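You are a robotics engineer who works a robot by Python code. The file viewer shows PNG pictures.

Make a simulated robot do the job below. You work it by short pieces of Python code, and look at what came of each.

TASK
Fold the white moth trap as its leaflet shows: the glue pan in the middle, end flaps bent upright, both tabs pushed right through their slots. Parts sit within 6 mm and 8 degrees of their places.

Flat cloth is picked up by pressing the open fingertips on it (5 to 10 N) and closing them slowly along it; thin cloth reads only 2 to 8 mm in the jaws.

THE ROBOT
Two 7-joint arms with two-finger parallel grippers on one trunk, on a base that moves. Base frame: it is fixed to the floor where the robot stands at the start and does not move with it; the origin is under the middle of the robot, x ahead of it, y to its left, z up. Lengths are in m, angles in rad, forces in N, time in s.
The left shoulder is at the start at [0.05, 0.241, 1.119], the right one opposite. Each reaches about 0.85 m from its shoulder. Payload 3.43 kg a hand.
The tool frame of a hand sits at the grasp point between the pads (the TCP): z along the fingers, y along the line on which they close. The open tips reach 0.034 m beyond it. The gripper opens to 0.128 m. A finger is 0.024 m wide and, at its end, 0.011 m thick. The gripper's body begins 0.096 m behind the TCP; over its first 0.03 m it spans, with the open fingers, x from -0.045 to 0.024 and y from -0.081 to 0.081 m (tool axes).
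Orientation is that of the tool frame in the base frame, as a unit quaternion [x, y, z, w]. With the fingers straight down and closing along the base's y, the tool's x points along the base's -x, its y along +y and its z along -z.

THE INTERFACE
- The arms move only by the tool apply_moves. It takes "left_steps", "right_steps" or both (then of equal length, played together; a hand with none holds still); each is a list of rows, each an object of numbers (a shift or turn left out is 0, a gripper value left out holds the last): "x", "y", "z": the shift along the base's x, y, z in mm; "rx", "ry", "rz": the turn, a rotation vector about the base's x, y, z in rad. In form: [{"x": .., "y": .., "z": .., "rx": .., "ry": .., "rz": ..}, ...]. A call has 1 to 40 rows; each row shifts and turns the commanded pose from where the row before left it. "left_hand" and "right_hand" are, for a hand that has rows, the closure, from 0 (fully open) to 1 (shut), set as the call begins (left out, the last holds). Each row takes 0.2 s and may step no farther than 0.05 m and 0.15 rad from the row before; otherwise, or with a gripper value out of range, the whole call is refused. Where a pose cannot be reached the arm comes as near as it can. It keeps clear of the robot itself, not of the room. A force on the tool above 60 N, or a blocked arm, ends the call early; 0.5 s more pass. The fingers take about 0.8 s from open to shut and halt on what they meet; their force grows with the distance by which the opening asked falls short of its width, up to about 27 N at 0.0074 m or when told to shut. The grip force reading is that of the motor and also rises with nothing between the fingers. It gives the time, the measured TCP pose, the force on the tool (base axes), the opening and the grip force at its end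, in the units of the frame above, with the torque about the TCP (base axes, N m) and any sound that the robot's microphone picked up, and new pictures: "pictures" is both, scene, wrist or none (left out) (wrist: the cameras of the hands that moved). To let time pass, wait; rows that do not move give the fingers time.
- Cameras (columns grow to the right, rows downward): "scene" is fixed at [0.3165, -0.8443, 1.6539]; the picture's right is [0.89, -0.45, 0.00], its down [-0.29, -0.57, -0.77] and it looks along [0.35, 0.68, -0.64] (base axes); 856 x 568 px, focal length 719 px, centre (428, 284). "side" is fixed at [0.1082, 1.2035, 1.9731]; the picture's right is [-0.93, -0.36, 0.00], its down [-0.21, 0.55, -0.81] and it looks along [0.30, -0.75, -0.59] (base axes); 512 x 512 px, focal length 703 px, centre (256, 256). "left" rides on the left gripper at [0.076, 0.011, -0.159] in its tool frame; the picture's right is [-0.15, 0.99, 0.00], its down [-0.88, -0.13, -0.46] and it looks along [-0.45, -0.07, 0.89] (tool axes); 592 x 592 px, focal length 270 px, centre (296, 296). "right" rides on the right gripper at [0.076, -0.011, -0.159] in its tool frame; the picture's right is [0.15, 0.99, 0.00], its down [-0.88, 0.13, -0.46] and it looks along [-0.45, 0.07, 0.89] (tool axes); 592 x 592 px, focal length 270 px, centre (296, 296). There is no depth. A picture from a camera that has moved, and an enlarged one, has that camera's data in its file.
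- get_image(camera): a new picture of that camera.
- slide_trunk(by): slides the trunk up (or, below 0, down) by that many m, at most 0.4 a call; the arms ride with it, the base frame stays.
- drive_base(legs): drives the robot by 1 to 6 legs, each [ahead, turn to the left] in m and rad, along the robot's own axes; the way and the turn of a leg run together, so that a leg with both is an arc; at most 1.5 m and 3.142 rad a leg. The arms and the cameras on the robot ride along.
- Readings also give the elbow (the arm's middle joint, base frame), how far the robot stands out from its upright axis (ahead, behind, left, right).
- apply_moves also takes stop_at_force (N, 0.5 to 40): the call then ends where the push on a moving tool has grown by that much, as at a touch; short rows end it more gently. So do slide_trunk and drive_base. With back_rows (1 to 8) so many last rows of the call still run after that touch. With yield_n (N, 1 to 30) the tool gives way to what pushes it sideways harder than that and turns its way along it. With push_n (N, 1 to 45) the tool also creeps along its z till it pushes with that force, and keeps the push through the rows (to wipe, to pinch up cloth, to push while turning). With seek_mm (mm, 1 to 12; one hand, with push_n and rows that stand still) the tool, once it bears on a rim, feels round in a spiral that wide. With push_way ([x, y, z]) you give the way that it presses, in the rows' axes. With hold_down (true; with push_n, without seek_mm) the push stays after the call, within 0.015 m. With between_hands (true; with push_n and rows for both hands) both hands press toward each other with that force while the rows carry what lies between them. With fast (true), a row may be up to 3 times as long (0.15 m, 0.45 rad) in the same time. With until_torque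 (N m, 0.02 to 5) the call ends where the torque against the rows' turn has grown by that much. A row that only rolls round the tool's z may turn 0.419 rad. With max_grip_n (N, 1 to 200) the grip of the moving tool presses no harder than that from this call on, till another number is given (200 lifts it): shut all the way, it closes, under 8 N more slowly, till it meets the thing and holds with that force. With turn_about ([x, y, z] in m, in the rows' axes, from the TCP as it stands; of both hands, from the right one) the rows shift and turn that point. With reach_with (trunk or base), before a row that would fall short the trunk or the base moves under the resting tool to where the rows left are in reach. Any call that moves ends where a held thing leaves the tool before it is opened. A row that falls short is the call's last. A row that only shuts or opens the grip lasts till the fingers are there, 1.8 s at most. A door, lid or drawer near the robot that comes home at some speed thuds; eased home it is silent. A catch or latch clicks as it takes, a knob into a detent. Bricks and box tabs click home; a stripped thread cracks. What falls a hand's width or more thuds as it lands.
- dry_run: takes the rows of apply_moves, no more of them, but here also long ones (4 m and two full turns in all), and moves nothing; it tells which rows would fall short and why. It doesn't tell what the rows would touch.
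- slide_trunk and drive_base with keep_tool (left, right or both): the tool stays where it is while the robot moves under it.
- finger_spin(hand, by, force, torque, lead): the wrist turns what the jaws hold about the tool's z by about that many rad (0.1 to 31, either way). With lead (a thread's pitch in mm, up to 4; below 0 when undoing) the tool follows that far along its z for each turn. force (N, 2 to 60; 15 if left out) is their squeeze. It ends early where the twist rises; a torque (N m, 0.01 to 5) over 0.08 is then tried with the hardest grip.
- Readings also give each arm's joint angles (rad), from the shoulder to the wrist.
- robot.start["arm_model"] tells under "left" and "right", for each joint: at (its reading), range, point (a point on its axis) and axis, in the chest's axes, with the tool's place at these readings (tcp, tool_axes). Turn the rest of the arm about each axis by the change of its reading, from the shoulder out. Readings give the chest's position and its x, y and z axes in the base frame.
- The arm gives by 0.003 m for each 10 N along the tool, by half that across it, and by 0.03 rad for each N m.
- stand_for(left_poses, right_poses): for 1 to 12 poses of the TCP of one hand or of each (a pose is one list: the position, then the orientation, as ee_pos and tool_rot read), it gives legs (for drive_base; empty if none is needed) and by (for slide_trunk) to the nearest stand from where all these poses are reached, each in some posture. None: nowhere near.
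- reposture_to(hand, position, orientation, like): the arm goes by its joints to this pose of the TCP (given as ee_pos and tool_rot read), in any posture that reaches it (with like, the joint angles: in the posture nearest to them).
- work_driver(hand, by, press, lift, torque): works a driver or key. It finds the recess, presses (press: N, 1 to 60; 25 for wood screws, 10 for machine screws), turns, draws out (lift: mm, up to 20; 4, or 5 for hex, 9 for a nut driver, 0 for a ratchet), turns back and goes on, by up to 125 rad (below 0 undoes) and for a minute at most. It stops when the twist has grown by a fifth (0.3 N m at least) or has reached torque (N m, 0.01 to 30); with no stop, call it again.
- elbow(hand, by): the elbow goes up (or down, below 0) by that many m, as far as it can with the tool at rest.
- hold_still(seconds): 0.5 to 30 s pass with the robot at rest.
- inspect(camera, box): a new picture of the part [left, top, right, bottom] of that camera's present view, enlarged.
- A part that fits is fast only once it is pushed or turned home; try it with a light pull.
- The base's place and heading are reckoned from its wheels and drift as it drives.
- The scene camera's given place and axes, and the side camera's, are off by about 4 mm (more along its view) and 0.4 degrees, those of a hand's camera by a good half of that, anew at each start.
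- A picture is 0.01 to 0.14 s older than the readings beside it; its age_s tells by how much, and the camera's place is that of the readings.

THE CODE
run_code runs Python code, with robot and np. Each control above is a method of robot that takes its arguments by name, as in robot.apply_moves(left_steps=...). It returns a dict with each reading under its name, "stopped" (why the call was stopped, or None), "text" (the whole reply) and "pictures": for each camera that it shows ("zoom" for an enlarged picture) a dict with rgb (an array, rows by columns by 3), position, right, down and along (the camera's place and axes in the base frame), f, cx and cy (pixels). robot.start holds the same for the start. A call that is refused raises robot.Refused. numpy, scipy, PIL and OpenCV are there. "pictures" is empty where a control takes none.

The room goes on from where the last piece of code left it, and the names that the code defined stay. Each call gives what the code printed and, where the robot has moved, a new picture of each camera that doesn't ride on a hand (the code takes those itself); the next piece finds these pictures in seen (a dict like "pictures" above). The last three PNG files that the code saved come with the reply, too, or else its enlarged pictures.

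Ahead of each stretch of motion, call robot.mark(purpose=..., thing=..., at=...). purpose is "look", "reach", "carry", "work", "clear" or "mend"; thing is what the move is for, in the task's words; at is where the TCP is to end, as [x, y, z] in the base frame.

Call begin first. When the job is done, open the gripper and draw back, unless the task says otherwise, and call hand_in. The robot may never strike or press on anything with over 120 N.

Request:
begin()

```text
The code runs in /workdir/runs/start0.
time_s: 0.0
left_ee_pos: [0.4771, 0.1759, 1.0858]
left_tool_rot: [0.0, 1.0, 0.0, 0.0]
left_wrist_force: [-0.5, 1.1, 0.7]
left_ft_torque: [-0.02, 0.01, -0.02]
left_grip_width: 0.128
left_grasp_force: 0.1
left_joint angles: [1.815, 0.565, -1.272, 1.484, 1.758, -2.011, 0.991]
left_elbow: [0.3137, 0.3914, 1.1892]
right_ee_pos: [0.4013, -0.1792, 1.1366]
right_tool_rot: [0.0, 1.0, 0.0, 0.0]
right_wrist_force: [-0.9, -0.1, -0.1]
right_ft_torque: [0.02, 0.0, -0.02]
right_grip_width: 0.1278
right_grasp_force: 0.0
right_joint angles: [2.032, 0.663, -1.349, 1.672, -1.119, 2.011, -1.988]
right_elbow: [0.2794, -0.4169, 1.2373]
trunk travel left (down, up): [-0.291, 0.11]
robot x, y, heading: [0.001, -0.0013, 0.004]
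stands out: [0.524, 0.28, 0.461, 0.484]
chest position: [0.0004, -0.0007, 1.1194]
chest axes: [[1.0, 0.0, 0.0], [0.0, 1.0, 0.0], [0.0, 0.0, 1.0]]
at 0 s; pictures: scene, side
```

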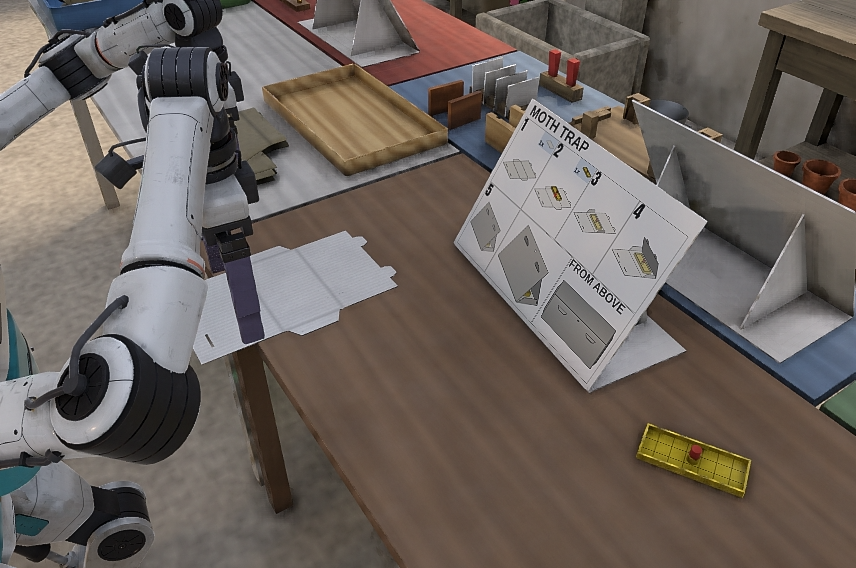

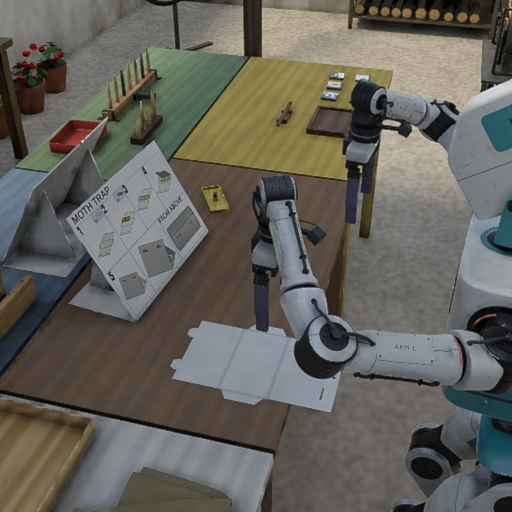

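```python
from PIL import Image
import cv2
def save(p,name):
    Image.fromarray(p['rgb']).save(name)
print(robot.start.keys())
r=robot.inspect(camera='scene',box=[440,90,720,400]); print(r['text']); z=r['pictures']['zoom']; print(z['rgb'].shape); save(z,'a.png')
r=robot.inspect(camera='side',box=[60,135,220,325]); z=r['pictures']['zoom']; save(z,'b.png')
r=robot.inspect(camera='side',box=[160,290,350,430]); z=r['pictures']['zoom']; save(z,'c.png')
```

```text
dict_keys(['stopped', 'text', 'time_s', 'left_ee_pos', 'left_tool_rot', 'left_wrist_force', 'left_ft_torque', 'left_grip_width', 'left_grasp_force', 'left_joint angles', 'left_elbow', 'right_ee_pos', 'right_tool_rot', 'right_wrist_force', 'right_ft_torque', 'right_grip_width', 'right_grasp_force', 'right_joint angles', 'right_elbow', 'trunk travel left (down, up)', 'robot x, y, heading', 'stands out', 'chest position', 'chest axes', 'pictures', 'arm_model'])
1.83 times; it has an f, cx and cy of its own
(568, 856, 3)
at 0 s; pictures: a.png, b.png, c.png
```

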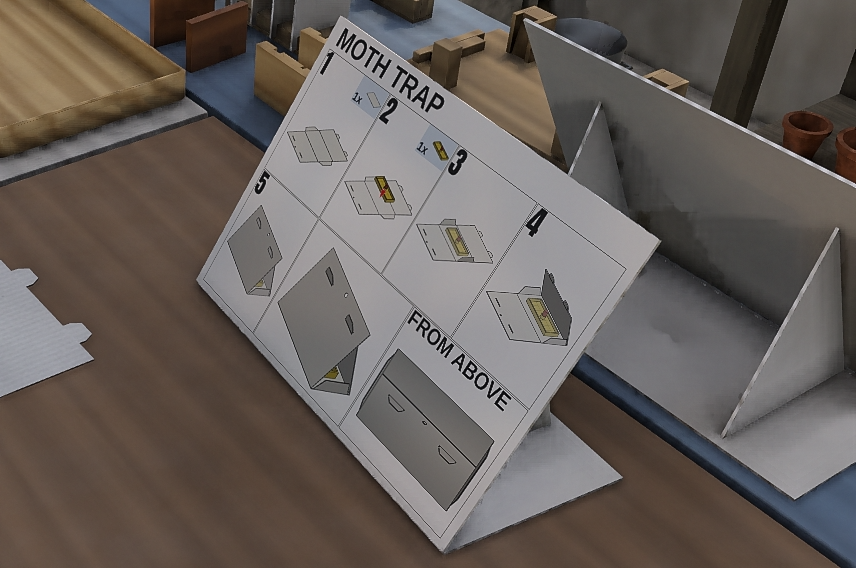

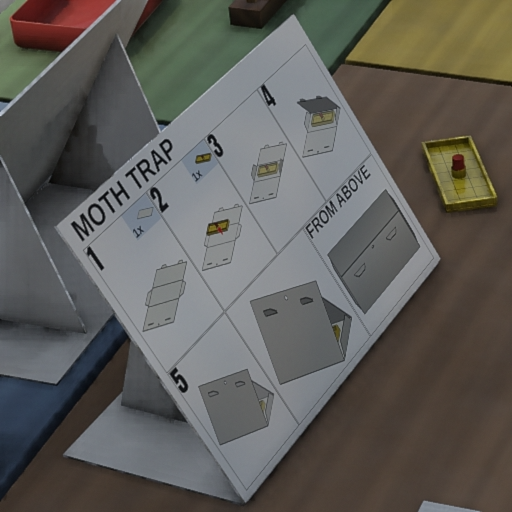

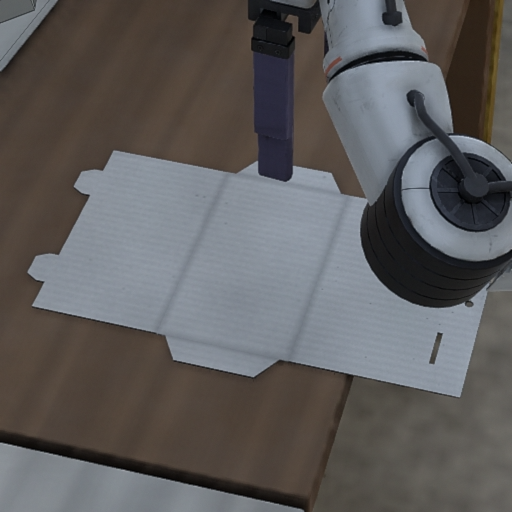

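```python
S=robot.start['pictures']
for k in S: print(k,{a:S[k][a] for a in S[k] if a!='rgb'})
def ray(p,u,v):
    d=np.array(p['along'])+np.array(p['right'])*(u-p['cx'])/p['f']+np.array(p['down'])*(v-p['cy'])/p['f']
    return np.array(p['position']),d/np.linalg.norm(d)
def proj(p,X):
    d=np.array(X)-np.array(p['position'])
    a=d@np.array(p['along'])
    return np.stack([p['cx']+p['f']*(d@np.array(p['right']))/a,p['cy']+p['f']*(d@np.array(p['down']))/a],-1)
def onz(p,u,v,z):
    o,d=ray(p,u,v); return o+d*(z-o[2])/d[2]
def tri(*obs):
    A=np.zeros((3,3));b=np.zeros(3)
    rs=[ray(*o) for o in obs]
    for o,d in rs:
        M=np.eye(3)-np.outer(d,d);A+=M;b+=M@o
    X=np.linalg.solve(A,b)
    return X,[float(np.linalg.norm(np.cross(X-o,d))) for o,d in rs]
np.set_printoptions(precision=4,suppress=True)
sc=S['scene'];sd=S['side']
L=[tri((sc,533,98),(sd,68,217)),tri((sc,707,221),(sd,155,141)),tri((sc,590,391),(sd,209,231)),tri((sc,454,242),(sd,136,321))]
for l in L:print(l)
P0,P1,P2,P3=[l[0] for l in L]
def rect(cam,u0,u1,v0,v1,W=900):
    def pt(u,v): return P0+(P1-P0)*u+(P3-P0)*v+(P2-P3-P1+P0)*u*v
    c=np.array([pt(u0,v0),pt(u1,v0),pt(u1,v1),pt(u0,v1)])
    px=proj(S[cam],c)
    box=[int(px[:,0].min())-1,int(px[:,1].min())-1,int(px[:,0].max())+2,int(px[:,1].max())+2]
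    z=robot.inspect(camera=cam,box=box)['pictures']['zoom']
    H=int(W*np.linalg.norm(c[3]-c[0])/np.linalg.norm(c[1]-c[0]))
    M=cv2.getPerspectiveTransform(proj(z,c).astype('f4'),np.array([[0,0],[W,0],[W,H],[0,H]],'f4'))
    return cv2.warpPerspective(z['rgb'],M,(W,H),flags=cv2.INTER_CUBIC)
ims=[rect('scene',0.02+0.24*i,0.26+0.24*i,0.12,0.55,600) for i in range(4)]
h=min(i.shape[0] for i in ims)
Image.fromarray(np.hstack([i[:h] for i in ims[:2]])).save('a.png')
Image.fromarray(np.hstack([i[:h] for i in ims[2:]])).save('b.png')
ims=[rect('scene',0.02+0.32*i,0.34+0.32*i,0.52,1,520) for i in range(3)]
h=min(i.shape[0] for i in ims)
Image.fromarray(np.hstack([i[:h] for i in ims])).save('c.png')
```

```text
scene {'position': array([ 0.3165, -0.8443,  1.6539]), 'right': array([ 0.8912, -0.4535,  0.    ]), 'down': array([-0.2918, -0.5735, -0.7655]), 'along': array([ 0.3472,  0.6822, -0.6435]), 'f': 718.8, 'cx': 428.0, 'cy': 284.0, 'age_s': 0.034}
right {'position': array([ 0.3256, -0.1918,  1.2968]), 'right': array([-1.478e-01,  9.890e-01,  8.000e-04]), 'down': array([0.8808, 0.1313, 0.4548]), 'along': array([ 0.4498,  0.0679, -0.8905]), 'f': 269.7, 'cx': 296.0, 'cy': 296.0, 'age_s': 0.028}
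left {'position': array([0.3991, 0.1869, 1.2449]), 'right': array([1.457e-01, 9.893e-01, 3.000e-04]), 'down': array([ 0.8805, -0.1298,  0.4559]), 'along': array([ 0.4511, -0.0661, -0.89  ]), 'f': 269.7, 'cx': 296.0, 'cy': 296.0, 'age_s': 0.018}
side {'position': array([0.1082, 1.2035, 1.9731]), 'right': array([-0.931, -0.365,  0.   ]), 'down': array([-0.2148,  0.5479, -0.8085]), 'along': array([ 0.2951, -0.7528, -0.5885]), 'f': 703.4, 'cx': 256.0, 'cy': 256.0, 'age_s': 0.026}
(array([1.001 , 0.103 , 1.1012]), [0.0009777078383169874, 0.00097770783831721])
(array([ 1.0007, -0.3125,  1.1004]), [0.003726909856166295, 0.003726909856166465])
(array([ 0.853 , -0.3144,  0.8397]), [0.004924420140679933, 0.004924420140679981])
(array([0.8539, 0.1071, 0.838 ]), [0.002349707629302166, 0.0023497076293020284])
at 0 s; pictures: a.png, b.png, c.png
```

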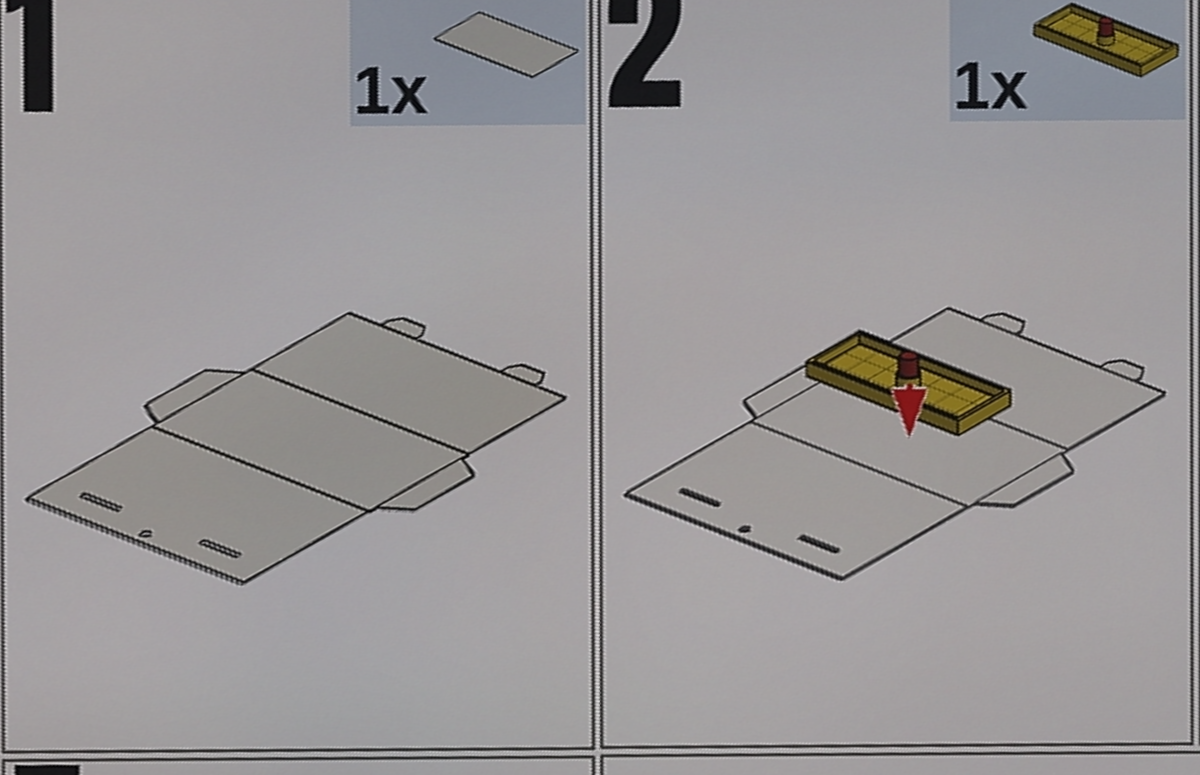

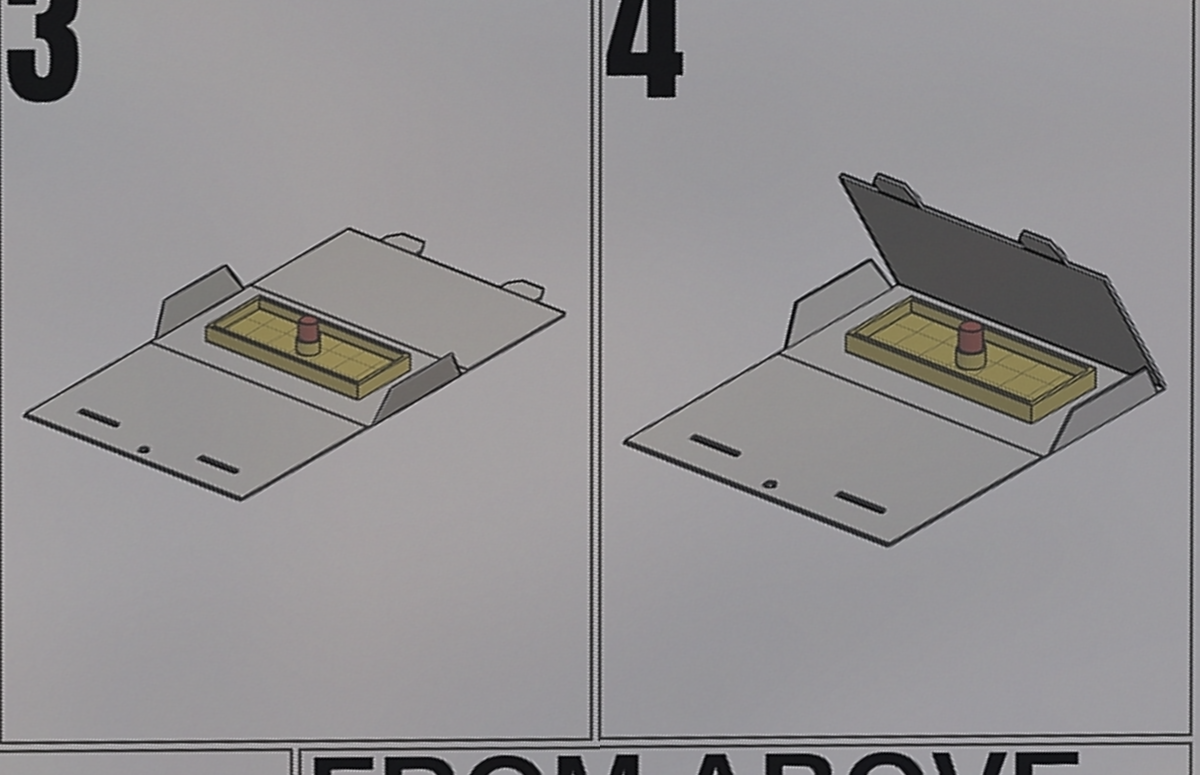

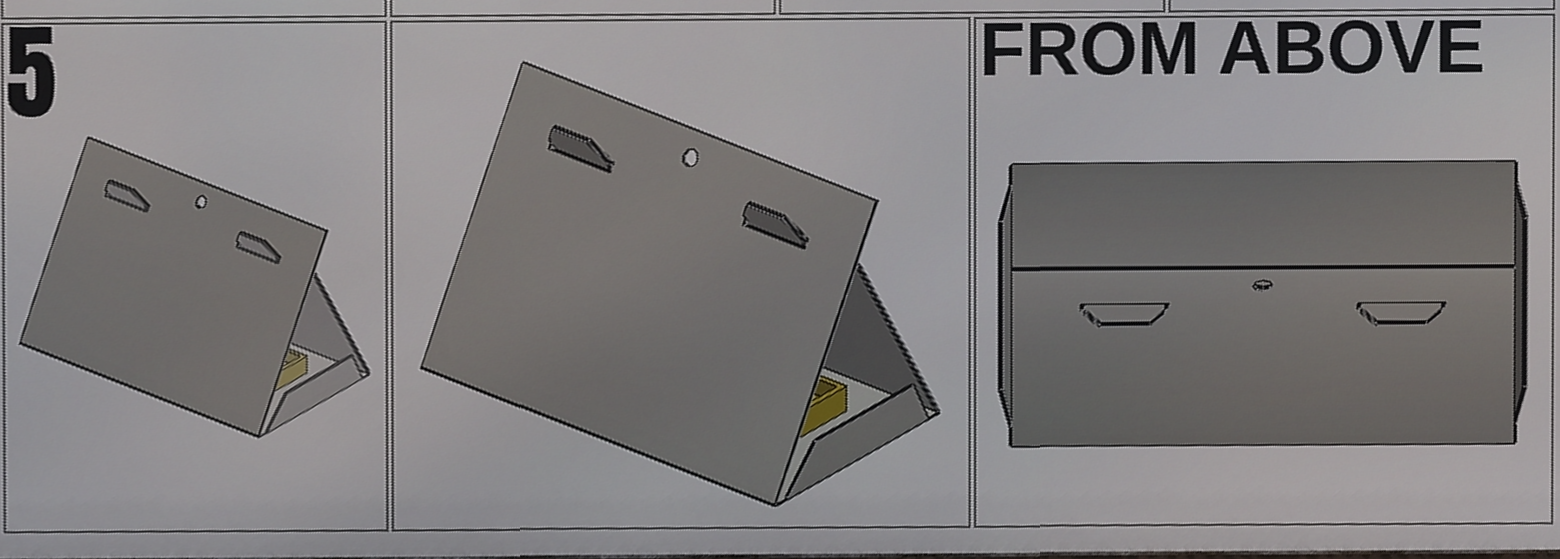

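```python
zs=robot.inspect(camera='scene',box=[185,215,410,370])['pictures']['zoom']; save(zs,'a.png')
pl=robot.get_image(camera='left')['pictures']['left']; pr=robot.get_image(camera='right')['pictures']['right']
Image.fromarray(np.hstack([pl['rgb'],pr['rgb']])).save('b.png')
zp=robot.inspect(camera='scene',box=[620,410,770,510])['pictures']['zoom']; save(zp,'c.png')
print(robot.start['arm_model'])
```

```text
{'left': {'at': [1.81462, 0.56514, -1.27235, 1.4837, 1.75702, -2.0101, 0.9917], 'range': [[-1.15192, 2.96706], [-0.40143, 2.56563], [-2.56563, 2.56563], [0.03491, 2.51327], [-2.86234, 2.86234], [-2.00713, 2.00713], [-3.00197, 3.00197]], 'point': [[0.05, 0.1768, 0.0], [0.05, 0.2412, 0.0], [0.1262, 0.291, 0.019], [0.3126, 0.391, 0.0714], [0.3757, 0.3304, 0.1155], [0.4768, 0.1759, 0.2023], [0.4768, 0.1759, 0.1473]], 'axis': [[0.0, -1.0, 0.0], [-0.2414, 0.0, 0.9704], [-0.8195, -0.5356, -0.2039], [0.3836, -0.2483, -0.8895], [-0.4954, 0.7575, -0.4251], [-0.8369, -0.5473, 0.0], [0.0001, -0.0001, 1.0]], 'slides': [False, False, False, False, False, False, False], 'tcp': [0.4768, 0.1759, -0.0337], 'tool_axes': [[-1.0, -0.0001, 0.0001], [-0.0001, 1.0, 0.0001], [-0.0001, 0.0001, -1.0]]}, 'right': {'at': [2.03174, 0.66305, -1.35001, 1.67272, -1.11788, 2.00992, -1.98741], 'range': [[-1.15192, 2.96706], [-0.40143, 2.56563], [-2.56563, 2.56563], [0.03491, 2.51327], [-2.86234, 2.86234], [-2.00713, 2.00713], [-3.00197, 3.00197]], 'point': [[0.05, -0.1767, 0.0], [0.05, -0.2411, 0.0], [0.1156, -0.2984, 0.0326], [0.2776, -0.4166, 0.1179], [0.3277, -0.3478, 0.1667], [0.4024, -0.179, 0.2534], [0.4024, -0.179, 0.1984]], 'axis': [[0.0, -1.0, 0.0], [0.4448, 0.0, -0.8956], [0.7058, -0.6156, 0.3506], [-0.5548, -0.1726, 0.8139], [0.3663, 0.8276, 0.4252], [-0.9145, 0.4047, 0.0001], [0.0, 0.0001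, -1.0]], 'slides': [False, False, False, False, False, False, False], 'tcp': [0.4024, -0.1789, 0.0174], 'tool_axes': [[-1.0, 0.0, 0.0], [0.0, 1.0, 0.0001], [0.0, 0.0001, -1.0]]}}
at 0 s; pictures: a.png, b.png, c.png
```

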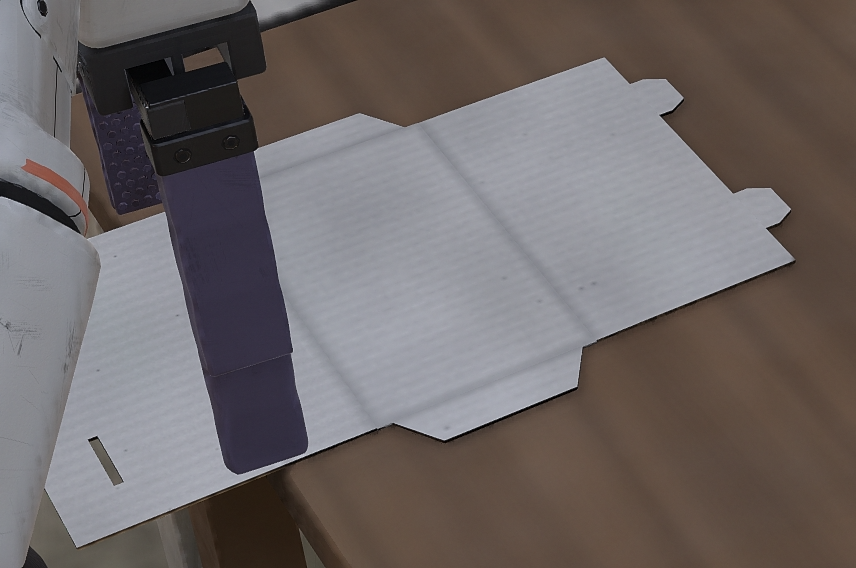

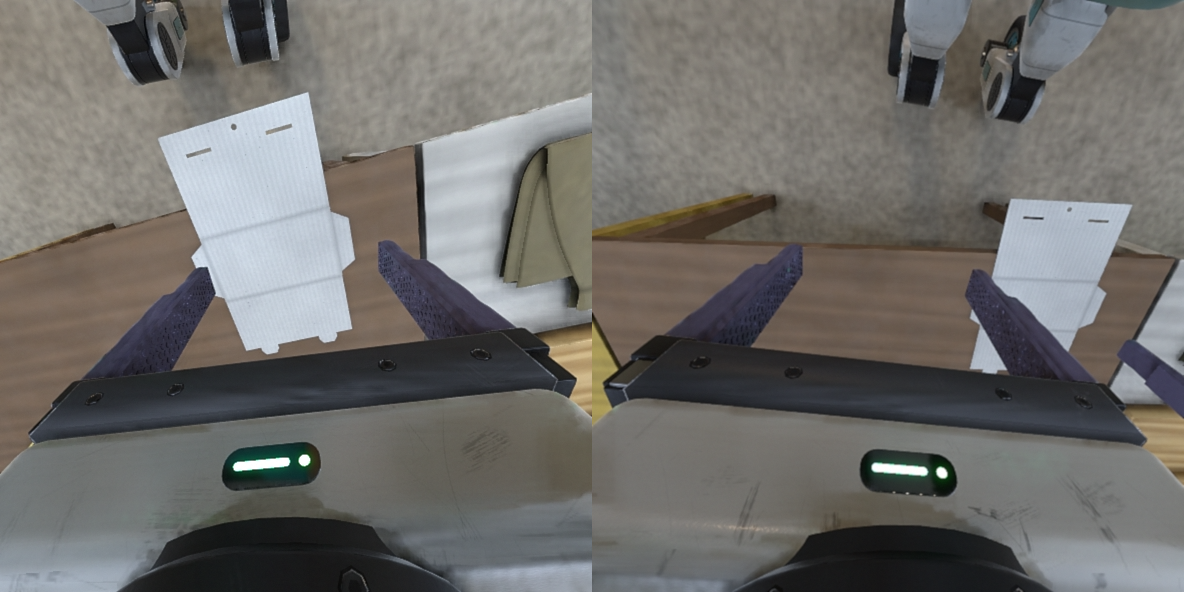

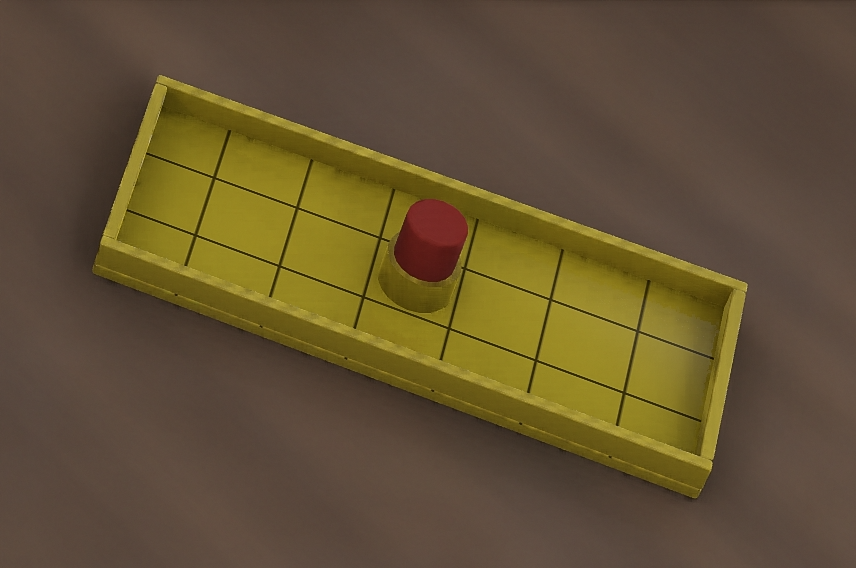

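```python
zl=robot.inspect(camera='left',box=[120,85,400,365])['pictures']['zoom']; save(zl,'a.png')
zr=robot.inspect(camera='right',box=[360,190,550,380])['pictures']['zoom']; save(zr,'b.png')
zd=robot.inspect(camera='side',box=[160,290,350,430])['pictures']['zoom']
zdp=robot.inspect(camera='side',box=[190,175,240,225])['pictures']['zoom']; save(zdp,'c.png')
```

```text
at 0 s; pictures: a.png, b.png, c.png
```

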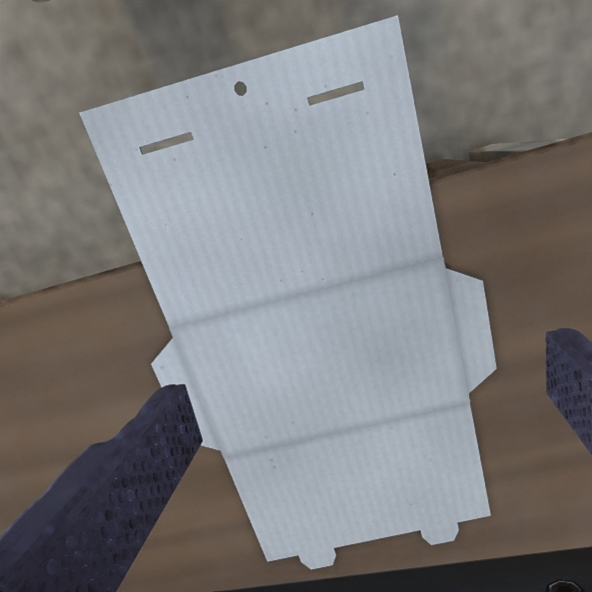

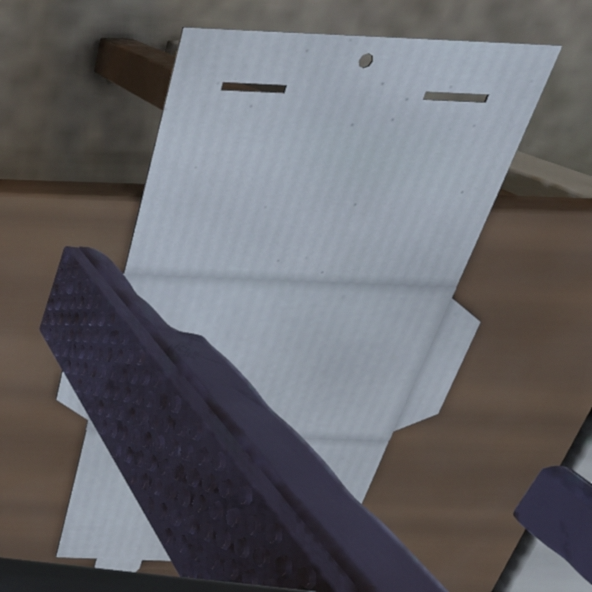

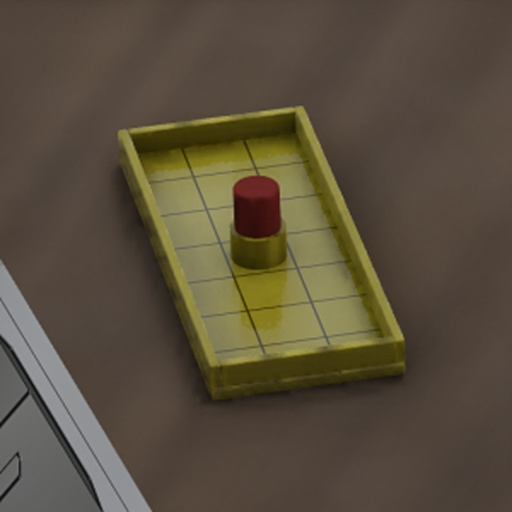

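```python
pts={
'slotR':[(zl,79.5,113),(zr,183,28),(zs,77,547)],
'slotL':[(zl,398,15.5),(zr,561.5,46),(zd,460.5,396)],
'tabR':[(zl,268,561),(zr,57,556.5),(zs,794,260),(zd,113.5,151)],
'tabL':[(zl,490.5,515.5),(zs,604.5,58),(zd,32.5,306.5)],
'flapLnear':[(zl,483,281),(zr,480.5,322),(zd,254,376.5)],
'flapLfar':[(zl,496.5,368),(zr,439,413),(zs,360,113.5),(zd,174,360)],
'flapRnear':[(zl,151.5,364),(zs,445,440),(zd,332,173)],
'flapRfar':[(zr,57,400),(zs,577,386.5)],
}
for k,o in pts.items():
    X,e=tri(*o);print(k,X,np.round(e,4),[onz(*a,0.838)[:2] for a in o])
print()
pp={'p1':[(zp,159,76),(zdp,213,365)],'p2':[(zp,746,286),(zdp,120,131)],'p3':[(zp,711,463),(zdp,302,108)],'p4':[(zp,102,241),(zdp,403,341)],'top':[(zp,437,222),(zdp,257,186)],'b4':[(zp,93,272),(zdp,404,373)]}
for k,o in pp.items():
    X,e=tri(*o);print(k,X,np.round(e,4),[onz(*a,0.852)[:2] for a in o])
```

```text
slotR [0.3531 0.0117 0.8365] [0.0028 0.0022 0.0025] [array([0.3506, 0.0117]), array([0.3542, 0.0131]), array([0.3546, 0.0074])]
slotL [0.3306 0.2122 0.8373] [0.0001 0.0029 0.003 ] [array([0.3308, 0.2122]), array([0.3335, 0.2122]), array([0.3275, 0.2127])]
tabR [0.7067 0.047  0.836 ] [0.0007 0.0043 0.0034 0.004 ] [array([0.7059, 0.0478]), array([0.7091, 0.0502]), array([0.7063, 0.0404]), array([0.7013, 0.0498])]
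tabL [0.6881 0.2451 0.8323] [0.0031 0.0026 0.0035] [array([0.6861, 0.2471]), array([0.6873, 0.2354]), array([0.6818, 0.2489])]
flapLnear [0.488  0.2521 0.838 ] [0.0005 0.0024 0.003 ] [array([0.4885, 0.2521]), array([0.4905, 0.2528]), array([0.4848, 0.2529])]
flapLfar [0.5556 0.2579 0.8345] [0.0012 0.004  0.005  0.0038] [array([0.5539, 0.2585]), array([0.5559, 0.2599]), array([0.5571, 0.2471]), array([0.5504, 0.26  ])]
flapRnear [0.5133 0.0015 0.8343] [0.0011 0.0032 0.0042] [array([0.5132, 0.0038]), array([ 0.5157, -0.0015]), array([0.5077, 0.0056])]
flapRfar [0.5858 0.016  0.8286] [0.002 0.002] [array([0.5827, 0.013 ]), array([0.5808, 0.0044])]

p1 [ 0.8863 -0.4046  0.8469] [0.0031 0.0031] [array([ 0.8865, -0.4065]), array([ 0.879 , -0.3948])]
p2 [ 0.9687 -0.5172  0.8467] [0.0033 0.0033] [array([ 0.9687, -0.5186]), array([ 0.9605, -0.5059])]
p3 [ 0.9228 -0.5498  0.8476] [0.0043 0.0043] [array([ 0.9248, -0.5505]), array([ 0.9143, -0.5388])]
p4 [ 0.8406 -0.4376  0.8466] [0.0037 0.0037] [array([ 0.8415, -0.4393]), array([ 0.8328, -0.4269])]
top [ 0.9042 -0.4774  0.8632] [0.0032 0.0032] [array([ 0.9167, -0.4714]), array([ 0.9082, -0.4914])]
b4 [ 0.8405 -0.438   0.8352] [0.0034 0.0034] [array([ 0.8338, -0.4454]), array([ 0.8257, -0.4111])]
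at 0 s; pictures: none, as the robot has not moved
```

```python
z1=robot.inspect(camera='scene',box=[270,290,360,350])['pictures']['zoom']; save(z1,'a.png')
z2=robot.inspect(camera='scene',box=[325,225,415,295])['pictures']['zoom']; save(z2,'b.png')
Image.fromarray(rect('scene',0.6,1.0,0.6,1.0,1200)).save('c.png')
```

```text
at 0 s; pictures: a.png, b.png, c.png
```

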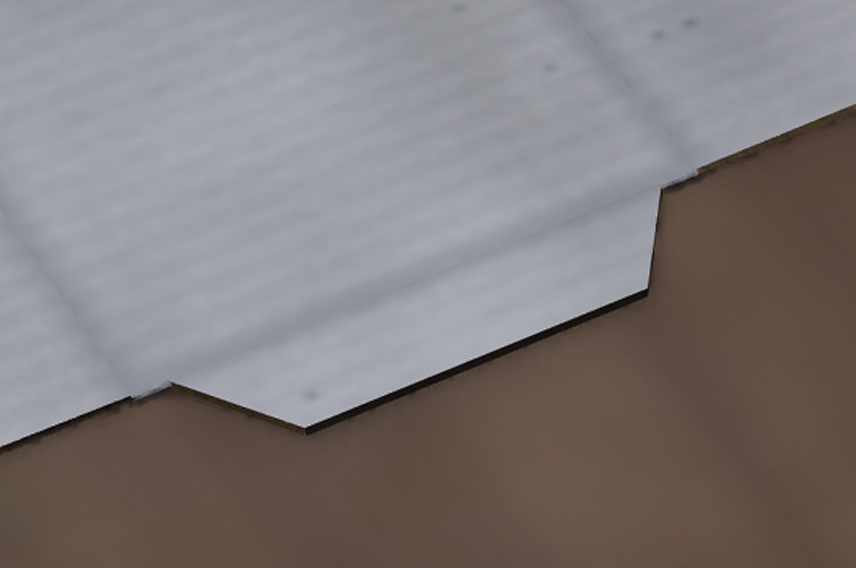

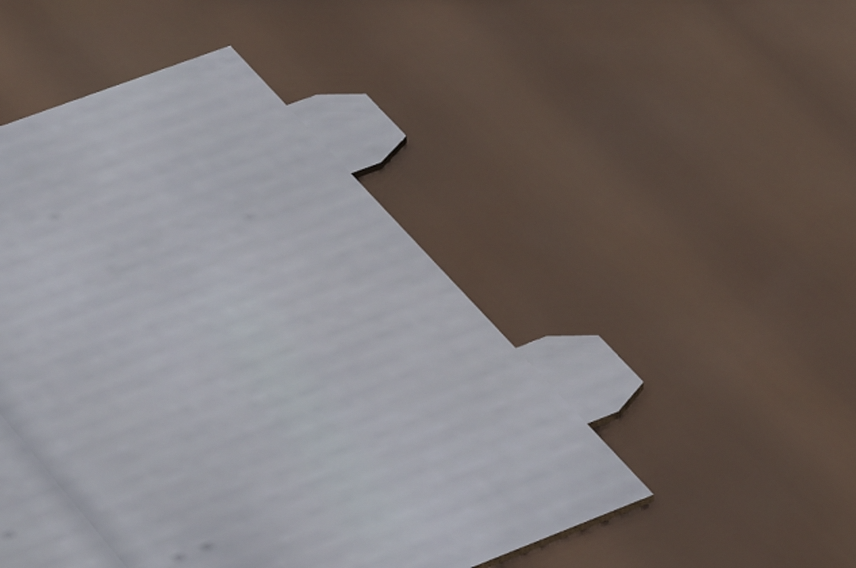

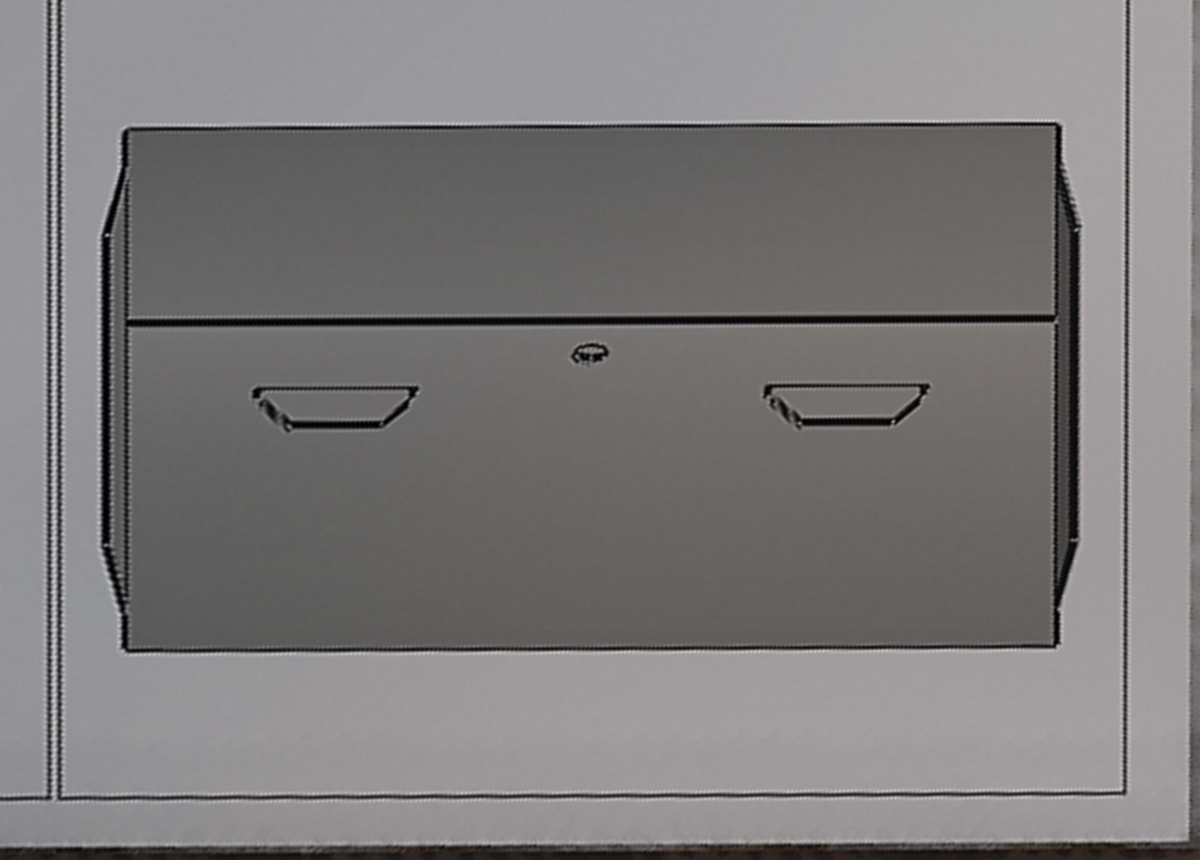

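```python
from scipy.spatial.transform import Rotation as Rot, Slerp
from scipy.optimize import least_squares
from scipy.ndimage import map_coordinates, gaussian_filter
G=dict(B=0.11,W=0.2,Ls=0.135,Lt=0.11,Hf=0.026,r0=0.05,r1=0.033,tv=0.055,tw0=0.016,tw1=0.010,tl0=0.008,tl=0.018,s0=0.107,s1=0.113,sw=0.018)
Q=dict(x=0.532,y=0.129,z=0.836,yaw=0.1,rx=0.,ry=0.,a_s=0.,a_t=0.,a_l=0.,a_r=0.)
def frame(Q): return Rot.from_euler('ZYX',[Q['yaw'],Q['ry'],Q['rx']]).as_matrix(),np.array([Q['x'],Q['y'],Q['z']])
def loc(G,Q,part,s,t,n=0):
    # s: distance from hinge, t: along hinge, n: off the inner face
    if part=='b': return np.array([s,t,n])
    a=Q['a_'+part]; c,si=np.cos(a),np.sin(a)
    h=s*c-n*si; w=s*si+n*c
    if part=='s': return np.array([-G['B']/2-h,t,w])
    if part=='t': return np.array([G['B']/2+h,t,w])
    if part=='l': return np.array([t,G['W']/2+h,w])
    if part=='r': return np.array([t,-G['W']/2-h,w])
def wpt(G,Q,part,s,t,n=0):
    R,p=frame(Q); return R@loc(G,Q,part,s,t,n)+p
def edges(G):
    E=[];W=G['W']/2
    def poly(part,P):
        for a,b in zip(P[:-1],P[1:]):E.append((part,a,b))
    poly('s',[(0,-W),(G['Ls'],-W),(G['Ls'],W),(0,W)])
    P=[(0,-W),(G['Lt'],-W)]
    for c in(-G['tv'],G['tv']):
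        L=G['Lt'];P+=[(L,c-G['tw0']),(L+G['tl0'],c-G['tw0']),(L+G['tl'],c-G['tw1']),(L+G['tl'],c+G['tw1']),(L+G['tl0'],c+G['tw0']),(L,c+G['tw0'])]
        poly('s',[(G['s0'],c-G['sw']),(G['s0'],c+G['sw']),(G['s1'],c+G['sw']),(G['s1'],c-G['sw']),(G['s0'],c-G['sw'])])
    poly('t',P+[(G['Lt'],W),(0,W)])
    for f in 'lr': poly(f,[(0,-G['r0']),(G['Hf'],-G['r1']),(G['Hf'],G['r1']),(0,G['r0'])])
    return E
def wedges(G,Q):
    R,p=frame(Q)
    return np.array([[loc(G,Q,e[0],*e[1]),loc(G,Q,e[0],*e[2])] for e in edges(G)])@R.T+p
CAL={k:np.zeros(6) for k in ['scene','side','left','right']}
def cal(p,cam,c=None):
    c=CAL[cam] if c is None else c
    A=np.array([p['right'],p['down'],p['along']]).T
    A2=A@Rot.from_rotvec(c[3:]).as_matrix()
    q=dict(p);q['position']=np.array(p['position'])+A@c[:3];q['right'],q['down'],q['along']=A2.T
    return q
def overlay(p,cam,G,Q,name=None,extra=None):
    im=p['rgb'].copy();q=cal(p,cam)
    for e in list(wedges(G,Q))+list(extra if extra is not None else []):
        a,b=proj(q,e)-0.5
        cv2.line(im,tuple((a*16).astype(int)),tuple((b*16).astype(int)),(255,0,0),1,cv2.LINE_AA,4)
    if name: Image.fromarray(im).save(name)
    return im
camof={id(zl):'left',id(zr):'right',id(zs):'scene',id(zd):'side'}
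mp={'slotR':lambda G:('s',G['Ls'],-G['W']/2),'slotL':lambda G:('s',G['Ls'],G['W']/2),'tabR':lambda G:('t',G['Lt'],-G['W']/2),'tabL':lambda G:('t',G['Lt'],G['W']/2),
'flapLnear':lambda G:('l',G['Hf'],-G['r1']),'flapLfar':lambda G:('l',G['Hf'],G['r1']),'flapRnear':lambda G:('r',G['Hf'],-G['r1']),'flapRfar':lambda G:('r',G['Hf'],G['r1'])}
cams=['scene','side','left','right']
sig={'scene':np.array([.004,.004,.007,.007,.007,.007]),'side':np.array([.004,.004,.007,.007,.007,.007]),'left':np.array([.002,.002,.003,.004,.004,.004]),'right':np.array([.002,.002,.003,.004,.004,.004])}
gk=['B','W','Ls','Lt','Hf','r1'];qk=['x','y','z','yaw']
def unpack(x,gk,qk):
    g=dict(G);q=dict(Q);g.update(zip(gk,x));q.update(zip(qk,x[len(gk):]))
    c={k:x[len(gk)+len(qk)+6*i:][:6] for i,k in enumerate(cams)}
    return g,q,c
def res(x):
    g,q,c=unpack(x,gk,qk);r=[]
    for k,o in pts.items():
        X=wpt(g,q,*mp[k](g))
        for p,u,v in o: r+=list(proj(cal(p,camof[id(p)],c[camof[id(p)]]),X)-[u,v])
    for k in cams:r+=list(c[k]/sig[k])
    r.append((g['B']-0.11)/0.001)
    return np.array(r)
x0=np.r_[[G[k] for k in gk],[Q[k] for k in qk],np.zeros(24)]
s=least_squares(res,x0,x_scale=0.001);G,Q,CAL=unpack(s.x,gk,qk);print(G,Q,CAL,s.cost)
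def find_edges(p,cam,G,Q,rng=6,step=0.004,thr=6):
    q=cal(p,cam);g=gaussian_filter(p['rgb'][...,2].astype(float),0.7);out=[]
    EE=edges(G)
    for i,e in enumerate(wedges(G,Q)):
        L=np.linalg.norm(e[1]-e[0]);n=max(2,int(L/step))
        part,a,b=EE[i];d=np.array(b)-a;inn=np.array([-d[1],d[0]]);inn/=np.linalg.norm(inn)
        mid=(np.array(a)+b)/2
        pin=proj(q,wpt(G,Q,part,*(mid+inn*0.002)))-proj(q,wpt(G,Q,part,*mid))
        A,Bp=proj(q,e);t=(Bp-A)/np.linalg.norm(Bp-A);nn=np.array([-t[1],t[0]])
        if nn@pin<0:nn=-nn
        for f in (np.arange(n)+1)/(n+1):
            c=proj(q,e[0]+(e[1]-e[0])*f)
            if not(rng+3<c[0]<g.shape[1]-rng-3 and rng+3<c[1]<g.shape[0]-rng-3):continue
            ss=np.arange(-rng,rng+.01,0.25);P=c+ss[:,None]*nn-0.5
            pr=map_coordinates(g,[P[:,1],P[:,0]],order=1);gr=gaussian_filter(np.gradient(pr,0.25),2);k=gr.argmax()
            if gr[k]>thr and 2<k<len(ss)-3 and pr[min(k+10,len(ss)-1)]>125: out.append((i,f,*(c+ss[k]*nn),*nn))
    return np.array(out)
views=[(zl,'left'),(zr,'right'),(zs,'scene'),(zd,'side')]
gk=['W','Ls','Lt','Hf','r0','r1','tv','tw0','tw1','tl0','tl','s0','s1','sw'];qk=['x','y','z','yaw','a_s','a_t','a_l','a_r']
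for it in range(3):
    obs=[find_edges(p,c,G,Q,rng=5 if it==0 else 3,step=0.003) for p,c in views]
    def res(x):
        g,q,c=unpack(x,gk,qk);E=wedges(g,q);r=[]
        for (p,cam),o in zip(views,obs):
            i=o[:,0].astype(int);X=E[i,0]+(E[i,1]-E[i,0])*o[:,1:2]
            r.append(((proj(cal(p,cam,c[cam]),X)-o[:,2:4])*o[:,4:6]).sum(1)/0.5)
        for k in cams:r.append(c[k]/sig[k])
        return np.concatenate(r)
    x0=np.r_[[G[k] for k in gk],[Q[k] for k in qk],np.concatenate([CAL[k] for k in cams])]
    s=least_squares(res,x0,x_scale=0.001,loss='soft_l1');G,Q,CAL=unpack(s.x,gk,qk)
print({k:round(v*1000,1) for k,v in G.items()},{k:round(v,4) for k,v in Q.items()},CAL,s.cost,len(s.fun))
overlay(zs,'scene',G,Q,'a.png');overlay(zl,'left',G,Q,'b.png');overlay(z1,'scene',G,Q,'c.png');
```

```text
{'B': np.float64(0.1100000000131653), 'W': np.float64(0.19966183698767395), 'Ls': np.float64(0.13802908709887443), 'Lt': np.float64(0.10752646805849841), 'Hf': np.float64(0.024142677550510097), 'r0': 0.05, 'r1': np.float64(0.032970449422783044), 'tv': 0.055, 'tw0': 0.016, 'tw1': 0.01, 'tl0': 0.008, 'tl': 0.018, 's0': 0.107, 's1': 0.113, 'sw': 0.018} {'x': np.float64(0.5347908160221178), 'y': np.float64(0.13254759608834873), 'z': np.float64(0.8403387517347994), 'yaw': np.float64(0.09967744406321255), 'rx': 0.0, 'ry': 0.0, 'a_s': 0.0, 'a_t': 0.0, 'a_l': 0.0, 'a_r': 0.0} {'scene': array([ 0.0024,  0.0013, -0.0029,  0.0067, -0.005 , -0.0019]), 'side': array([ 0.0006,  0.0002,  0.004 ,  0.0018, -0.0033,  0.0006]), 'left': array([ 0.0004,  0.0006,  0.0003, -0.0021,  0.0019,  0.0003]), 'right': array([ 0.0007, -0.0007, -0.0013,  0.0015,  0.0001,  0.0042])} 5.572703705270587
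{'B': np.float64(110.0), 'W': np.float64(200.5), 'Ls': np.float64(138.2), 'Lt': np.float64(107.9), 'Hf': np.float64(24.0), 'r0': np.float64(48.1), 'r1': np.float64(33.1), 'tv': np.float64(55.0), 'tw0': np.float64(16.2), 'tw1': np.float64(10.1), 'tl0': np.float64(8.0), 'tl': np.float64(18.0), 's0': np.float64(107.6), 's1': np.float64(112.0), 'sw': np.float64(17.3)} {'x': np.float64(0.5351), 'y': np.float64(0.1335), 'z': np.float64(0.8407), 'yaw': np.float64(0.0979), 'rx': 0.0, 'ry': 0.0, 'a_s': np.float64(0.0006), 'a_t': np.float64(0.0018), 'a_l': np.float64(0.0034), 'a_r': np.float64(0.0037)} {'scene': array([ 0.002 ,  0.0023, -0.0015,  0.0078, -0.0049,  0.0004]), 'side': array([ 0.0017, -0.0009,  0.0039,  0.001 , -0.0044,  0.    ]), 'left': array([ 0.001 ,  0.0013,  0.    , -0.0014,  0.0028,  0.0023]), 'right': array([ 0.0005, -0.0012, -0.0006,  0.0006,  0.0025,  0.006 ])} 58.41087711828639 1425
at 0 s; pictures: a.png, b.png, c.png
```

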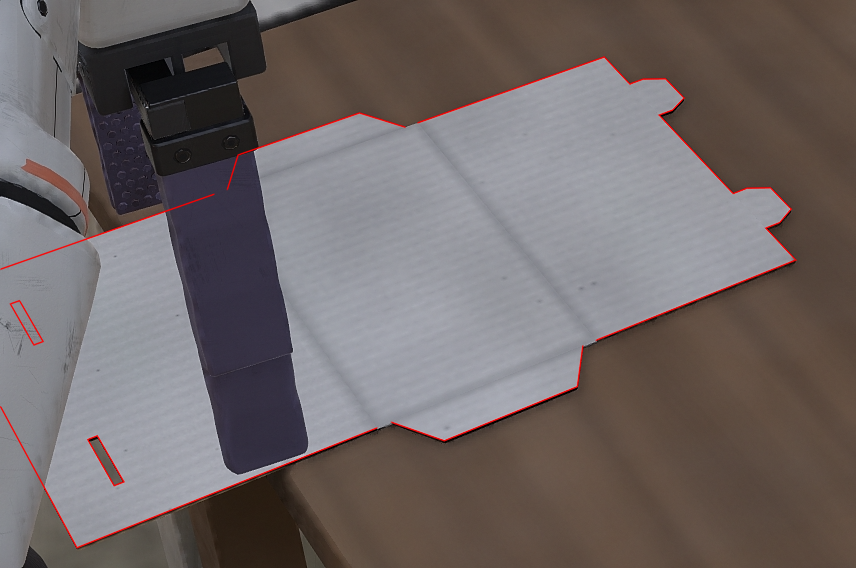

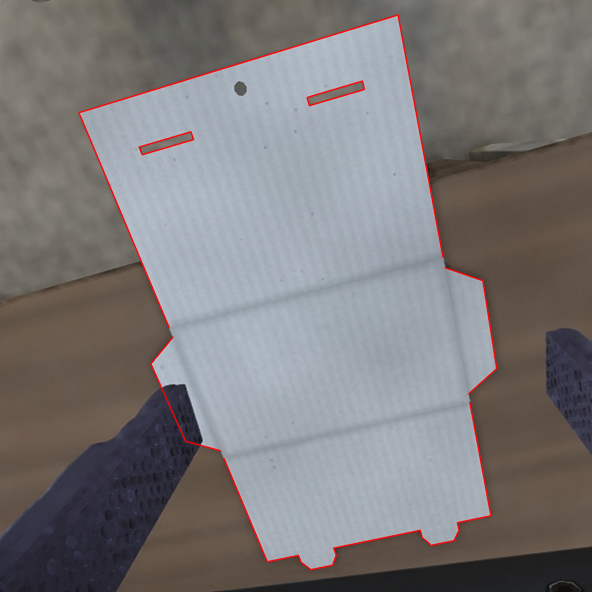

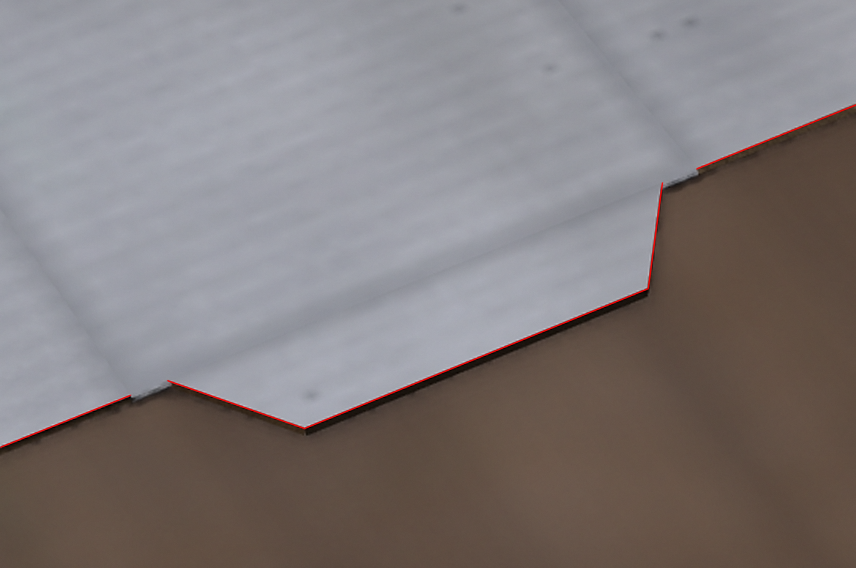

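```python
for k,o in pp.items():
    X,e=tri((cal(zp,'scene'),*o[0][1:]),(cal(zdp,'side'),*o[1][1:]));print(k,X,np.round(e,4))
print('edge',[onz(cal(zl,'left'),u,v,0.8387) for u,v in [(5,300),(140,262),(432,179),(590,133)]],[onz(cal(pl,'left'),u,v,0.8387) for u,v in [(425,142),(590,93)]],onz(cal(pr,'right'),5,239,0.8387))
print('wheels',[onz(cal(pl,'left'),u,v,0.08) for u,v in [(150,82),(255,63),(280,55)]],[onz(cal(pr,'right'),u,v,0.08) for u,v in [(326,106),(420,122)]])
for u,v in [(450,300),(448,330),(452,400),(480,450),(448,160)]:
    o,d=ray(cal(sd,'side'),u,v);print('sil',[o+d*(y-o[1])/d[1] for y in(0,-0.08)])
for u,v in [(10,320),(30,380),(35,475)]:
    o,d=ray(cal(sc,'scene'),u,v);print('sil2',[o+d*(y-o[1])/d[1] for y in(0,)])
save(robot.inspect(camera='left',box=[360,225,460,325])['pictures']['zoom'],'a.png')
save(robot.inspect(camera='scene',box=[200,230,290,350])['pictures']['zoom'],'b.png')
save(robot.inspect(camera='side',box=[312,280,512,512])['pictures']['zoom'],'c.png')
```

```text
p1 [ 0.8889 -0.3986  0.851 ] [0.0002 0.0002]
p2 [ 0.9716 -0.511   0.8502] [0.0002 0.0002]
p3 [ 0.9259 -0.5438  0.8508] [0.001 0.001]
p4 [ 0.8434 -0.4318  0.8505] [0.0006 0.0006]
top [ 0.9071 -0.4715  0.8667] [0.0002 0.0002]
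b4 [ 0.8433 -0.432   0.8391] [0.0003 0.0003]
edge [array([ 0.4541, -0.081 ,  0.8387]), array([0.4432, 0.0218, 0.8387]), array([0.4211, 0.2254, 0.8387]), array([0.4096, 0.3259, 0.8387])] [array([0.4077, 0.3595, 0.8387]), array([0.384 , 0.5564, 0.8387])] [ 0.5169 -0.664   0.8387]
wheels [array([ 0.0988, -0.2717,  0.08  ]), array([0.1016, 0.0971, 0.08  ]), array([0.0934, 0.1839, 0.08  ])] [array([ 0.1348, -0.099 ,  0.08  ]), array([0.1325, 0.2662, 0.08  ])]
sil [array([0.1512, 0.    , 1.0358]), array([ 0.1541, -0.08  ,  0.9734])]
sil [array([0.1428, 0.    , 0.9551]), array([ 0.1451, -0.08  ,  0.8873])]
sil [array([0.1022, 0.    , 0.7532]), array([ 0.1018, -0.08  ,  0.672 ])]
sil [array([0.0147, 0.    , 0.6159]), array([ 0.0085, -0.08  ,  0.5255])]
sil [array([0.2049, 0.    , 1.3531]), array([ 0.2113, -0.08  ,  1.3118])]
sil2 [array([0.1439, 0.    , 1.0337])]
sil2 [array([0.1325, 0.    , 0.9273])]
sil2 [array([0.0795, 0.    , 0.7449])]
at 0 s; pictures: a.png, b.png, c.png
```

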